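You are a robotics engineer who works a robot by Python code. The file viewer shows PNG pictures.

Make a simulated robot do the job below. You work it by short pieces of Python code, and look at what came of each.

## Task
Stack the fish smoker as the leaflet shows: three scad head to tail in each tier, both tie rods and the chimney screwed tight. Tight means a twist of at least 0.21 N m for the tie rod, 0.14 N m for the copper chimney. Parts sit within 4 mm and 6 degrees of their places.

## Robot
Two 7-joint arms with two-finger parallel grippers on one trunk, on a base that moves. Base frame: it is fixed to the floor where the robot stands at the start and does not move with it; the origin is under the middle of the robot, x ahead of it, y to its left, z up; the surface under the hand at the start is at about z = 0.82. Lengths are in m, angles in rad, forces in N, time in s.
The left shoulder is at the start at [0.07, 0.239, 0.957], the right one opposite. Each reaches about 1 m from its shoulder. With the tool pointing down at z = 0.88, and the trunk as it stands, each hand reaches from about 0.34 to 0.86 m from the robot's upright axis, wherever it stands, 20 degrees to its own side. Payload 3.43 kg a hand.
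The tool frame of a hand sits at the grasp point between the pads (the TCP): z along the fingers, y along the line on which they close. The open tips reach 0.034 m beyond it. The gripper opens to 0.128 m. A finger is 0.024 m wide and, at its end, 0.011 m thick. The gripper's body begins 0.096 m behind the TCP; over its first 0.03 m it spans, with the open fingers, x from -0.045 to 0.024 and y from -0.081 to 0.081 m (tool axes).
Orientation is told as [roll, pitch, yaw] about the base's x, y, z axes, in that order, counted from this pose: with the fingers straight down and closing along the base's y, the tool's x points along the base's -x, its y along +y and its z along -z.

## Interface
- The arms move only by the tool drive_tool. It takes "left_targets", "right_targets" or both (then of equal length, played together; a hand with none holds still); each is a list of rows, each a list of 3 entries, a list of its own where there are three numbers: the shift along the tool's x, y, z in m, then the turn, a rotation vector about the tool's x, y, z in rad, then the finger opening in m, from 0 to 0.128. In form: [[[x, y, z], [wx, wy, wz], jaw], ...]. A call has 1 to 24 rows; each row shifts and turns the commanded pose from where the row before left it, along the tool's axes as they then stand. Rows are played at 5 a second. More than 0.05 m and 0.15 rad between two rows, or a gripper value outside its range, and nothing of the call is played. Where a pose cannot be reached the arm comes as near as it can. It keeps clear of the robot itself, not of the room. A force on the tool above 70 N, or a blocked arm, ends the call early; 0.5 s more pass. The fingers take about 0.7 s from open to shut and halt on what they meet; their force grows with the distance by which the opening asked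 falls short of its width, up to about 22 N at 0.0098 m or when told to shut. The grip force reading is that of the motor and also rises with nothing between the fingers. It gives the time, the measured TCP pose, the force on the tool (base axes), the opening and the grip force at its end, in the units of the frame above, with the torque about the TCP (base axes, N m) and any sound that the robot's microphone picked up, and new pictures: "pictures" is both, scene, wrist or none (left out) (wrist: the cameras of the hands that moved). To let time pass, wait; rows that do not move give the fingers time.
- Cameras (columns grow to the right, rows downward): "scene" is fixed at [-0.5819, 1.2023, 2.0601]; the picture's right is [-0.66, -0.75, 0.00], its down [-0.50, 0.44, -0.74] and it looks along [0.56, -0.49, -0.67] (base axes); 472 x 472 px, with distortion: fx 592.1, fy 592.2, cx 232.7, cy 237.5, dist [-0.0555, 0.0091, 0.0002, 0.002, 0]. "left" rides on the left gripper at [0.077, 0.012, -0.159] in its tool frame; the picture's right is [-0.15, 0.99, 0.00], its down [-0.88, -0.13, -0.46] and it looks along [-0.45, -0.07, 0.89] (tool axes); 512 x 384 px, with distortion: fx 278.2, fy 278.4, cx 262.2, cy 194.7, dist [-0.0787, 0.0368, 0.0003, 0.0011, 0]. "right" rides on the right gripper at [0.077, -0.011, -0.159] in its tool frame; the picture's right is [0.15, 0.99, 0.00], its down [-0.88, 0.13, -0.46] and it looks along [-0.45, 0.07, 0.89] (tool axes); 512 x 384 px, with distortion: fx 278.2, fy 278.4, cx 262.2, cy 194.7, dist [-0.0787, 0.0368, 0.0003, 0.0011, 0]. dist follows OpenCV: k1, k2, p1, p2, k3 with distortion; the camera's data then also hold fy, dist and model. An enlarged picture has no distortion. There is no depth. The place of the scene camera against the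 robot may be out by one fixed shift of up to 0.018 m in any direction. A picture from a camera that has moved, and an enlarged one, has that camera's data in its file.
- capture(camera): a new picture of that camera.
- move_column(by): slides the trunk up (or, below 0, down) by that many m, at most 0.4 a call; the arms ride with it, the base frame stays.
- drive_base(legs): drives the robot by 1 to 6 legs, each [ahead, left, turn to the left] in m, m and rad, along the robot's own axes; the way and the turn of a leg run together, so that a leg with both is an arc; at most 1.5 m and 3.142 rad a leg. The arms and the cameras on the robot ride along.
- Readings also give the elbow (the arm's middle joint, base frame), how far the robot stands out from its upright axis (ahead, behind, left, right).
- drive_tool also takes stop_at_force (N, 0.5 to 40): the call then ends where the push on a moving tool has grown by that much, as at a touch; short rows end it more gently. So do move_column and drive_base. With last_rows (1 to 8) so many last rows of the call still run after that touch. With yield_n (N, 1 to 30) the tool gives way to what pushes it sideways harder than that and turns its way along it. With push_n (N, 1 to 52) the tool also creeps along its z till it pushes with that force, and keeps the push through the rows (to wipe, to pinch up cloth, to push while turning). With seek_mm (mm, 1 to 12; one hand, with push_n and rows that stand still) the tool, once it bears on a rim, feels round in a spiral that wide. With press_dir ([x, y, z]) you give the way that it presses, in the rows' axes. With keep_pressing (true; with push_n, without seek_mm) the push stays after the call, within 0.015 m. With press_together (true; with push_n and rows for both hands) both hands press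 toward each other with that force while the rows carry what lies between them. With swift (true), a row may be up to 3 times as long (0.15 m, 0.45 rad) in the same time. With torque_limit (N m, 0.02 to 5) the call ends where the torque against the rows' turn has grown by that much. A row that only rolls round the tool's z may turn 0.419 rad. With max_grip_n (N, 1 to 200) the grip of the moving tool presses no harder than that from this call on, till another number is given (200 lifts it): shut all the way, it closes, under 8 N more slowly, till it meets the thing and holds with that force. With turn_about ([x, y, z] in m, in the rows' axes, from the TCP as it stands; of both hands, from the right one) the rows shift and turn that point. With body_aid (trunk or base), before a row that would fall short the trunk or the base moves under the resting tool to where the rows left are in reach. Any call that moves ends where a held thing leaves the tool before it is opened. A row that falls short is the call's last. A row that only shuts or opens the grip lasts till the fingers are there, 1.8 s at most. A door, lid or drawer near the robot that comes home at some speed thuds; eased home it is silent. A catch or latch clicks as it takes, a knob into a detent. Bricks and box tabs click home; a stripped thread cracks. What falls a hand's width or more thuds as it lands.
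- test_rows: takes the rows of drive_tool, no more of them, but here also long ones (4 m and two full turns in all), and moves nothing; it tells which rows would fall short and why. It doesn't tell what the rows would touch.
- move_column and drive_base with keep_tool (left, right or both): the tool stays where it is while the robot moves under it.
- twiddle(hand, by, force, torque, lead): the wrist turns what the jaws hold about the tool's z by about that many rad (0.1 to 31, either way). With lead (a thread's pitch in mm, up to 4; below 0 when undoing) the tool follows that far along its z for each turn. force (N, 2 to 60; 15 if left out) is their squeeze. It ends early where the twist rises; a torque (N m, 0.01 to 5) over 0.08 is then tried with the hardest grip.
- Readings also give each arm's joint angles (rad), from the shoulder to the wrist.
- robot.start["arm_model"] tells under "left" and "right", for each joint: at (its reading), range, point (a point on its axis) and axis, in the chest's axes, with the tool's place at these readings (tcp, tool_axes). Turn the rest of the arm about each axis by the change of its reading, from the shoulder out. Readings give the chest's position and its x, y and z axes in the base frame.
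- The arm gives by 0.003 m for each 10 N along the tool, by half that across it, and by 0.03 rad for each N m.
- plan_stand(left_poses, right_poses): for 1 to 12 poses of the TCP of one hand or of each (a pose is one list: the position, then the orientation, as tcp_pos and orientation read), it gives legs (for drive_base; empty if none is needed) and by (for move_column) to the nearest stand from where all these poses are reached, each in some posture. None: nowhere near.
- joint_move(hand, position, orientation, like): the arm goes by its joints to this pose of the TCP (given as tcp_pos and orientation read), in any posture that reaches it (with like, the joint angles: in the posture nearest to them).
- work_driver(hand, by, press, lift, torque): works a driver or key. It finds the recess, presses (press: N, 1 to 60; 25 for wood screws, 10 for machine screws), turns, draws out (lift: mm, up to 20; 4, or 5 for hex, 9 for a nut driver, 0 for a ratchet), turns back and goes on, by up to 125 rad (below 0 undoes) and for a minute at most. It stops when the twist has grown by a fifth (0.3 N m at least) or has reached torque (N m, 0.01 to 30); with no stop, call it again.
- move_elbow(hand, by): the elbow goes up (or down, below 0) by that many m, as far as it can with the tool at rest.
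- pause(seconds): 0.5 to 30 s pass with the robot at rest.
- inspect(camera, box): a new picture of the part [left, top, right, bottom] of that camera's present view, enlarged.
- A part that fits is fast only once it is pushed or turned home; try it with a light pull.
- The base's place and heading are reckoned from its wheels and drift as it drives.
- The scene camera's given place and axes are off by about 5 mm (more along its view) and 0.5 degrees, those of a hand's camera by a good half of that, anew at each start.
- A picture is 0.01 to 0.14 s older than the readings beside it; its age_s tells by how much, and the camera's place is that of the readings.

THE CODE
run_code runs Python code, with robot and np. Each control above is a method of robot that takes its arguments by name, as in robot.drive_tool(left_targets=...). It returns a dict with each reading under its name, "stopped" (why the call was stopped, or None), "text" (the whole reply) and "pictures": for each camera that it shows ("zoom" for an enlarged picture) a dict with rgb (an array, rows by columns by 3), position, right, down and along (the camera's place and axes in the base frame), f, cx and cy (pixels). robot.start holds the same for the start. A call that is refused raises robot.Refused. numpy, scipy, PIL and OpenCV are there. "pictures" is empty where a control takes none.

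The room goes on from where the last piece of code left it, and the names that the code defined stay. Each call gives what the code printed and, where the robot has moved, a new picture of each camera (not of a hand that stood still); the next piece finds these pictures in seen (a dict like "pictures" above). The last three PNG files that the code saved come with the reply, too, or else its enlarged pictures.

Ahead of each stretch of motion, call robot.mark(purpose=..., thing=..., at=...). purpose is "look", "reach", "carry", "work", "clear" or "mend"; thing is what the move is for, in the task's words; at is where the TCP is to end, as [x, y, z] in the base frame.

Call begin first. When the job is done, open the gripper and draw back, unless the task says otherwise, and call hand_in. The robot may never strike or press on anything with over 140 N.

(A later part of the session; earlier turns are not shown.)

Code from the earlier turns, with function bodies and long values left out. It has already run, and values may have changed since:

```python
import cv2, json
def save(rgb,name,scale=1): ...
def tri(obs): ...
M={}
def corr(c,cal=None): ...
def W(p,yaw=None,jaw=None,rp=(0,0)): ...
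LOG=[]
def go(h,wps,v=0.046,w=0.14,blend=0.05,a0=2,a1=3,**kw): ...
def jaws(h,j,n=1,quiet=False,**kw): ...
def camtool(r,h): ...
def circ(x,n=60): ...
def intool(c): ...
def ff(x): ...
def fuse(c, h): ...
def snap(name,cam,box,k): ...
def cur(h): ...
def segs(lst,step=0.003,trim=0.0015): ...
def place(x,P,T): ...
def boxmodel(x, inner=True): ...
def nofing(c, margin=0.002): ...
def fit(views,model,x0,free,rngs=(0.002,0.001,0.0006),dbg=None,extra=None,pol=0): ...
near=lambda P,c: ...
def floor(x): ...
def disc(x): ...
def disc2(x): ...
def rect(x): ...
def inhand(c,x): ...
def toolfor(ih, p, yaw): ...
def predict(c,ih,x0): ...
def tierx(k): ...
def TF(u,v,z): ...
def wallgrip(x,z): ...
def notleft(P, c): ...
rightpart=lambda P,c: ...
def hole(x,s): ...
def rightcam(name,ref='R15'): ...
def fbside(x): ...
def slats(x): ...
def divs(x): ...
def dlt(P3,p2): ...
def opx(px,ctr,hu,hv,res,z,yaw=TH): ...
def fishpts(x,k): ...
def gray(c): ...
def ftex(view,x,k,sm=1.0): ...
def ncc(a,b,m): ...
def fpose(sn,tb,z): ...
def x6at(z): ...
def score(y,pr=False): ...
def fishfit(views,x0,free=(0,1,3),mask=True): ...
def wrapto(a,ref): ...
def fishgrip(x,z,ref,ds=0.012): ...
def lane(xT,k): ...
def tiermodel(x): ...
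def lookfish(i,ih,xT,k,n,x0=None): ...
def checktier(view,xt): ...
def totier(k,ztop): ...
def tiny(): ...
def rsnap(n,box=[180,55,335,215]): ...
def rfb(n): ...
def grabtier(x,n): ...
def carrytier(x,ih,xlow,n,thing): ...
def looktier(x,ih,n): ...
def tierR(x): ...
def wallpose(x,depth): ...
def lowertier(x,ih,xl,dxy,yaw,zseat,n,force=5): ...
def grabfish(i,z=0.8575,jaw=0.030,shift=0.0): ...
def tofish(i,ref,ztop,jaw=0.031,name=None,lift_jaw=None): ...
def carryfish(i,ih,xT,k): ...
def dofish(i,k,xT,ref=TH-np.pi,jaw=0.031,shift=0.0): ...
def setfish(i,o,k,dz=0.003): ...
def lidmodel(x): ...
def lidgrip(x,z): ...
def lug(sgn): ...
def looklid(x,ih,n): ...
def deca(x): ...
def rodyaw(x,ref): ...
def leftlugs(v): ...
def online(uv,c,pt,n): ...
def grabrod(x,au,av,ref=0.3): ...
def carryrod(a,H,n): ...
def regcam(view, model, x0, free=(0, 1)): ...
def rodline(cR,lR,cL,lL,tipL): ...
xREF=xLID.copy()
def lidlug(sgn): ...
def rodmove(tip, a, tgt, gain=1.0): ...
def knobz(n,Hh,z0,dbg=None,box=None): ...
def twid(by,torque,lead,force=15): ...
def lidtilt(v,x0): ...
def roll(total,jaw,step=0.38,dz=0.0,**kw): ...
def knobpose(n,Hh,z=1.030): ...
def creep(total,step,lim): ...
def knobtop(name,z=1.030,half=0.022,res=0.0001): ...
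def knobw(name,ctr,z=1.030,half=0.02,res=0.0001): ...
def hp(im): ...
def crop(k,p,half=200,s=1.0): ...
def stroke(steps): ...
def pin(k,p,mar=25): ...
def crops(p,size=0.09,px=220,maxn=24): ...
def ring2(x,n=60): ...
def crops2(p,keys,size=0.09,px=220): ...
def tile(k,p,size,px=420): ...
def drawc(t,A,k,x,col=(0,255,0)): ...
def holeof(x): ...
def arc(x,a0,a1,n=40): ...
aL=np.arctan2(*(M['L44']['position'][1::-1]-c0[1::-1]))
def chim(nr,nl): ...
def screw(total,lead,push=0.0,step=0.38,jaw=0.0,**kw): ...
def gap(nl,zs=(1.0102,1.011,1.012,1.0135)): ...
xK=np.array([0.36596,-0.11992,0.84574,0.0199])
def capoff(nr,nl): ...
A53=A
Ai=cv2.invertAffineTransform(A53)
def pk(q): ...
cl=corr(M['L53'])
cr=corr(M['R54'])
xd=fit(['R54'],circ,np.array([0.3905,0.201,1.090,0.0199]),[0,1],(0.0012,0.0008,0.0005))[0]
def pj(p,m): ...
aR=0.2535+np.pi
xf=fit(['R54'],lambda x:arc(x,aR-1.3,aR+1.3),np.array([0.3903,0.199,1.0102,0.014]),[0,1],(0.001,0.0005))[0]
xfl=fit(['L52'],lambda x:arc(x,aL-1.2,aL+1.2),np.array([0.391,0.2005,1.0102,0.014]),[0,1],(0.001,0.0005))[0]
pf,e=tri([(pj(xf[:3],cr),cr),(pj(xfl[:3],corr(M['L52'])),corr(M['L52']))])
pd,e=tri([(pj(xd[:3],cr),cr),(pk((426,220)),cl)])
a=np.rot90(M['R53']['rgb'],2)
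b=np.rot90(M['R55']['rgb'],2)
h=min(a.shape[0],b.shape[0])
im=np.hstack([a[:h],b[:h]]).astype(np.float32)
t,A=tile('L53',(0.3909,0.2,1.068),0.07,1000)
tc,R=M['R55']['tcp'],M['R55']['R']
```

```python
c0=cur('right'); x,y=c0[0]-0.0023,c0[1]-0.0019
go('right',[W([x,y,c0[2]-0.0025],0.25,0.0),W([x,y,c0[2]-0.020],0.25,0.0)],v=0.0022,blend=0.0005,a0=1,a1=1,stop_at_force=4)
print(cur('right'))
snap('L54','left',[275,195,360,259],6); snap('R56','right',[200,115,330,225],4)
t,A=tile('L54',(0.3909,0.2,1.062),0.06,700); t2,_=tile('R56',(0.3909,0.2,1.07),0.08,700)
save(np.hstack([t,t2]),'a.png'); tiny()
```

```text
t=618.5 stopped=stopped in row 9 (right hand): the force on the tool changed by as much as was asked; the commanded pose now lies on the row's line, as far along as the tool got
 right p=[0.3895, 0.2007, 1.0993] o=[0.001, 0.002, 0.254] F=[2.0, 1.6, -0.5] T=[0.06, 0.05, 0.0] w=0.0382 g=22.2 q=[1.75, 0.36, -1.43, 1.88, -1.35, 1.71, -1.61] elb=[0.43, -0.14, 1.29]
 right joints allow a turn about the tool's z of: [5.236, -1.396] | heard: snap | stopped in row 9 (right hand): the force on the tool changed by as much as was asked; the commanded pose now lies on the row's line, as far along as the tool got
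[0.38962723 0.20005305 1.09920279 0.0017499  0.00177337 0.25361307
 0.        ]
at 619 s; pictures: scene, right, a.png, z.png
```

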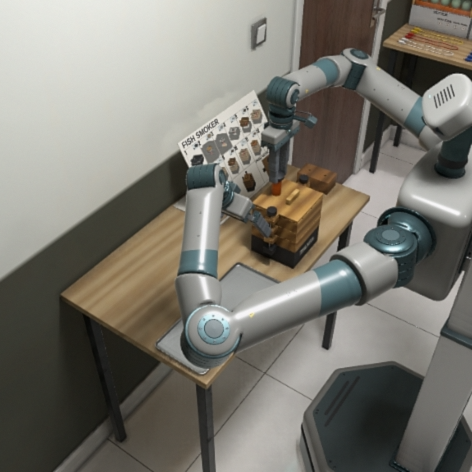

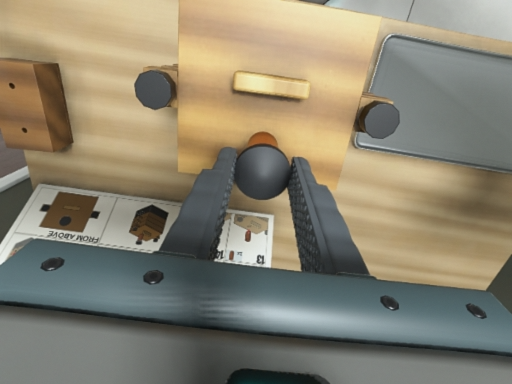

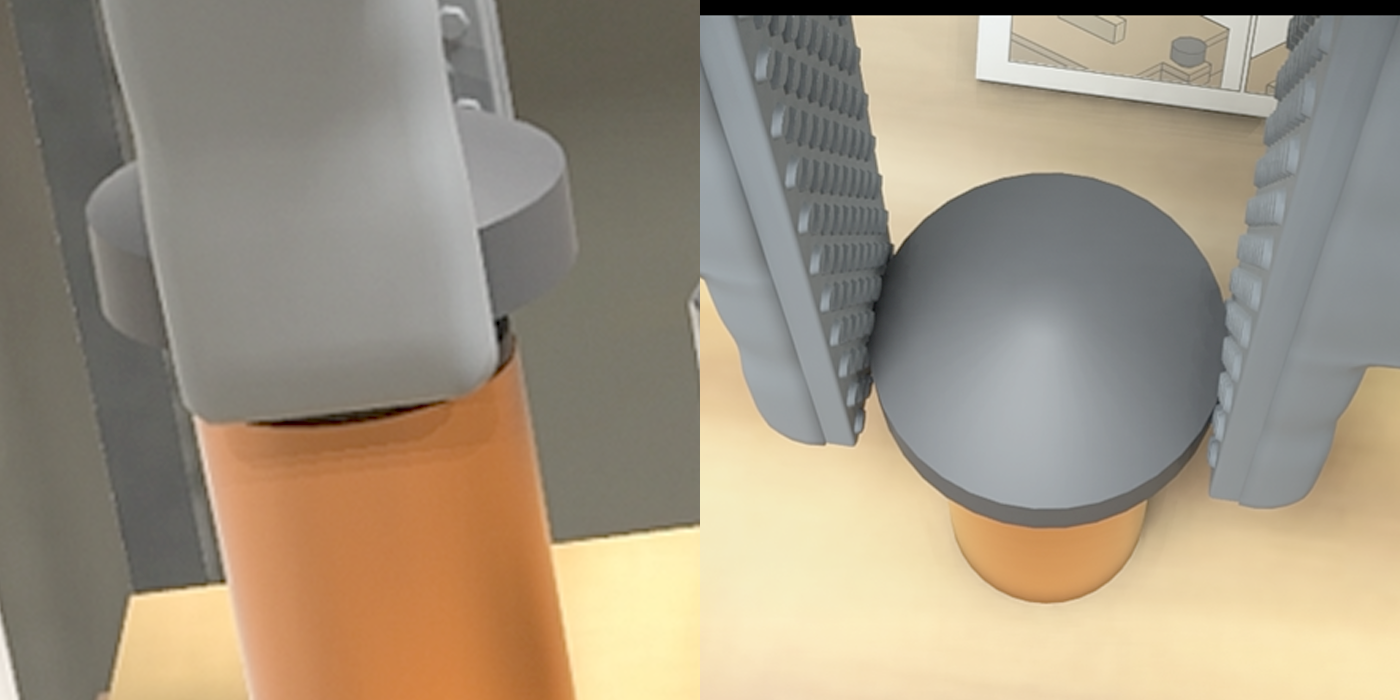

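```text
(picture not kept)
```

```python
robot.mark(purpose='clear',thing='chimney cap',at=[0.34,0.0,1.19])
jaws('right',0.066)
c0=cur('right')
go('right',[W([c0[0],c0[1],1.165],0.25,0.09),W([0.34,0.0,1.19],0.25,0.12)],v=0.04,blend=0.025,a0=2,a1=3)
print([ (r['time_s'],r['heard']) for r in LOG if r.get('heard')])
snap('L55','left',[222,85,362,265],4); im=np.rot90(M['L55']['rgb'],2).astype(np.float32); save(cv2.resize(np.clip(255*(im/255)**0.75,0,255).astype(np.uint8),None,fx=1.4,fy=1.4,interpolation=cv2.INTER_CUBIC),'a.png')
snap('S8','scene',[215,140,380,290],4); save(M['S8']['rgb'],'b.png'); tiny()
```

```text
t=619.2 stopped=None
 right p=[0.3881, 0.1986, 1.099] o=[-0.009, -0.004, 0.251] F=[0.1, 0.3, 0.6] T=[0.0, -0.01, -0.01] w=0.0662 g=0.1 q=[1.75, 0.35, -1.43, 1.88, -1.35, 1.71, -1.6] elb=[0.43, -0.13, 1.28]
 right joints allow a turn about the tool's z of: [5.236, -1.396]
t=621.8 stopped=None
 right p=[0.34, 0.0012, 1.1898] o=[0.006, 0.0, 0.248] F=[1.0, 0.4, -0.8] T=[0.01, 0.03, 0.03] w=0.1205 g=0.0 q=[1.97, 0.81, -1.36, 2.19, -1.04, 1.79, -1.68] elb=[0.36, -0.33, 1.34]
 right joints allow a turn about the tool's z of: [5.236, -1.396]
[(31.6, 'snap'), (618.5, 'snap')]
at 622 s; pictures: scene, right, a.png, b.png, z.png
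```

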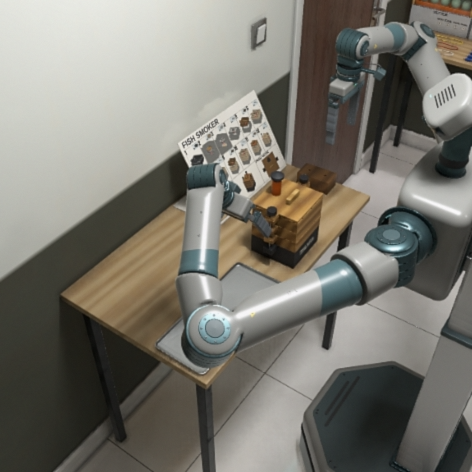

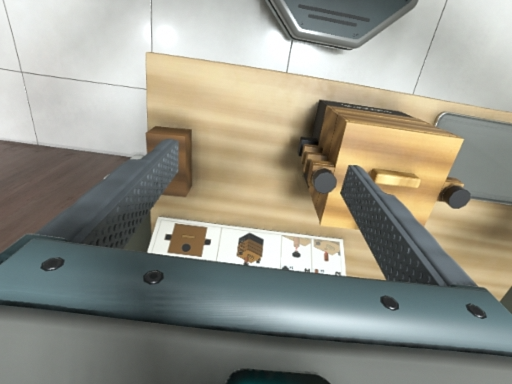

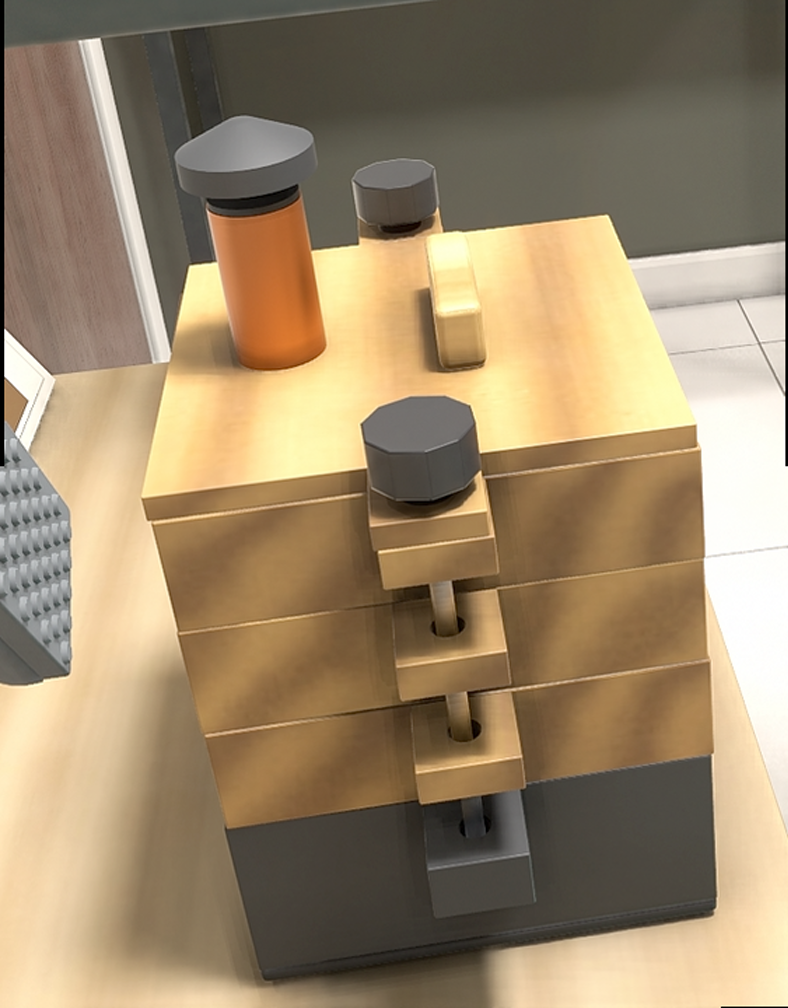

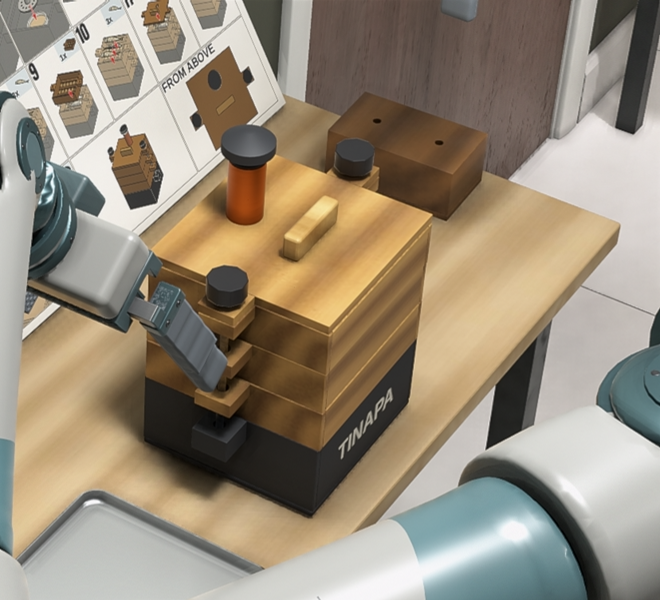

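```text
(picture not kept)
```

```python
snap('R57','right',[285,85,480,235],4); im=np.rot90(M['R57']['rgb'],2).astype(np.float32); save(cv2.resize(np.clip(255*(im/255)**0.7,0,255).astype(np.uint8),None,fx=1.4,fy=1.4,interpolation=cv2.INTER_CUBIC),'a.png')
A=[knobw('L43',(0.3275,0.2795),half=0.022,res=0.00014),knobw('L55',(0.3275,0.2795),half=0.022,res=0.00014),knobw('R42',(0.376,0.103),half=0.022,res=0.00014),knobw('R57',(0.376,0.103),half=0.022,res=0.00014)]
im=np.hstack(A).astype(np.float32); save(np.clip(255*(im/255)**0.7,0,255).astype(np.uint8),'b.png')
s0=robot.start['pictures']['scene']['rgb']; s1=robot.capture(camera='scene')['pictures']['scene']['rgb']
save(cv2.resize(np.hstack([s0[70:400,50:380],s1[70:400,50:380]]),None,fx=2,fy=2,interpolation=cv2.INTER_CUBIC),'c.png')
xl=fit(['L55'],lidmodel,xREF,[0,1,3],(0.003,0.0015,0.0007)); print('lid',xl[0][:4].round(4),xl[1:])
```

```text
lid [0.3521 0.1902 1.0098 0.2677] (0.2834414777222714, 0.874251497005988)
at 622 s; pictures: a.png, b.png, c.png
```

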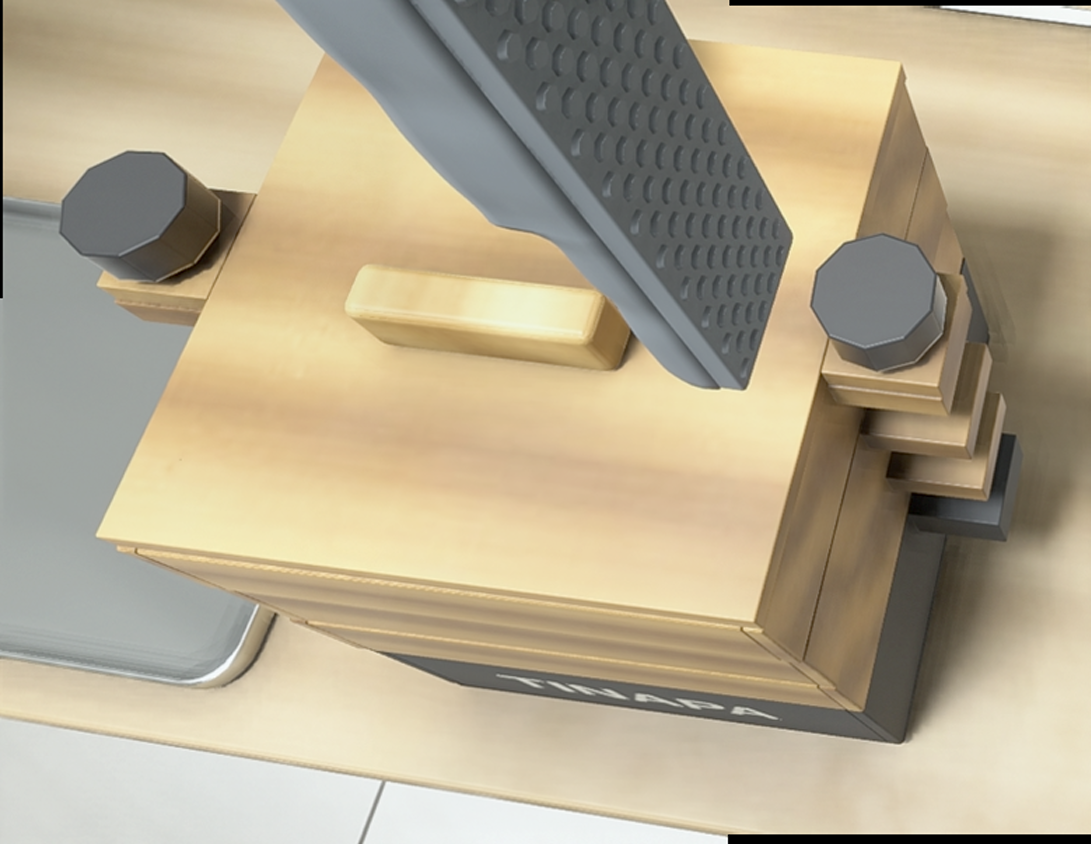

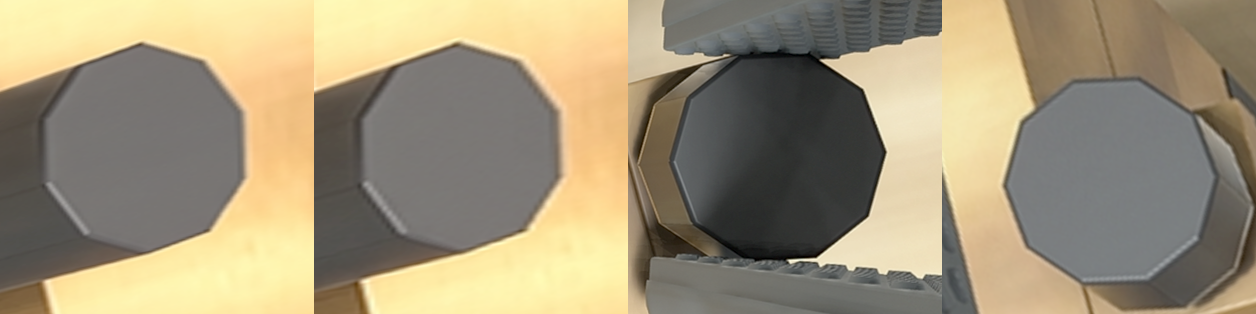

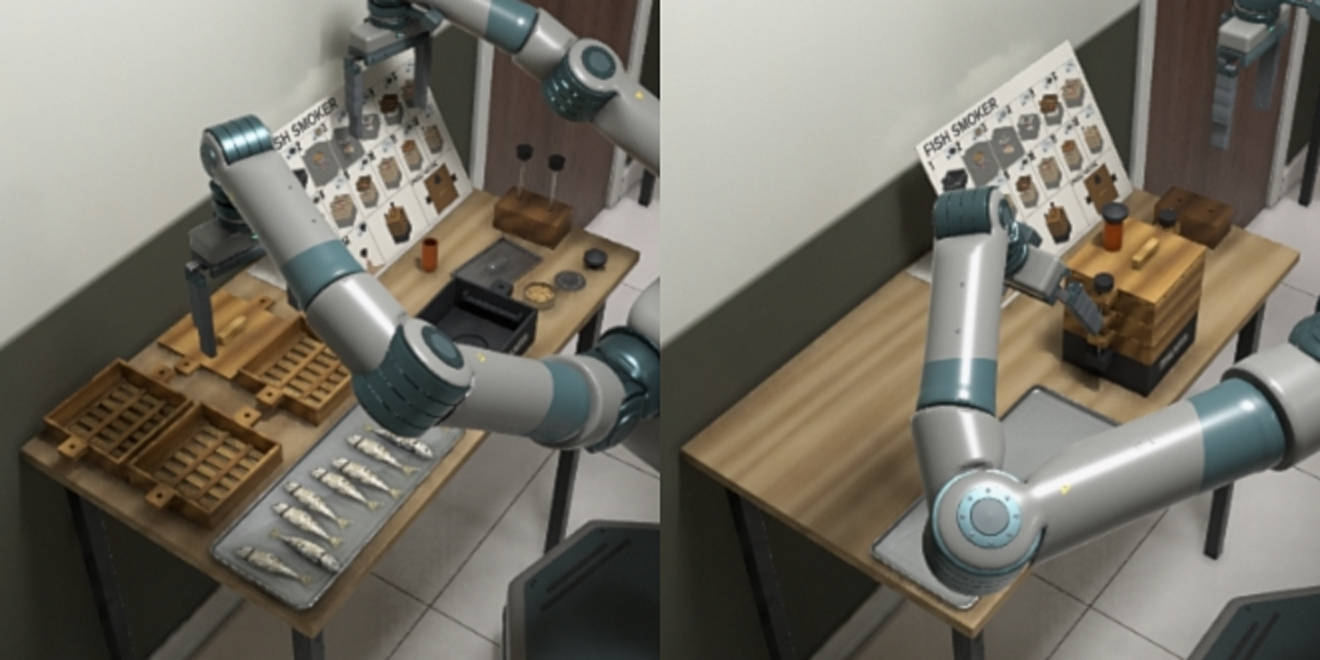

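Request:
hand_in()

```text
Handed in.
```

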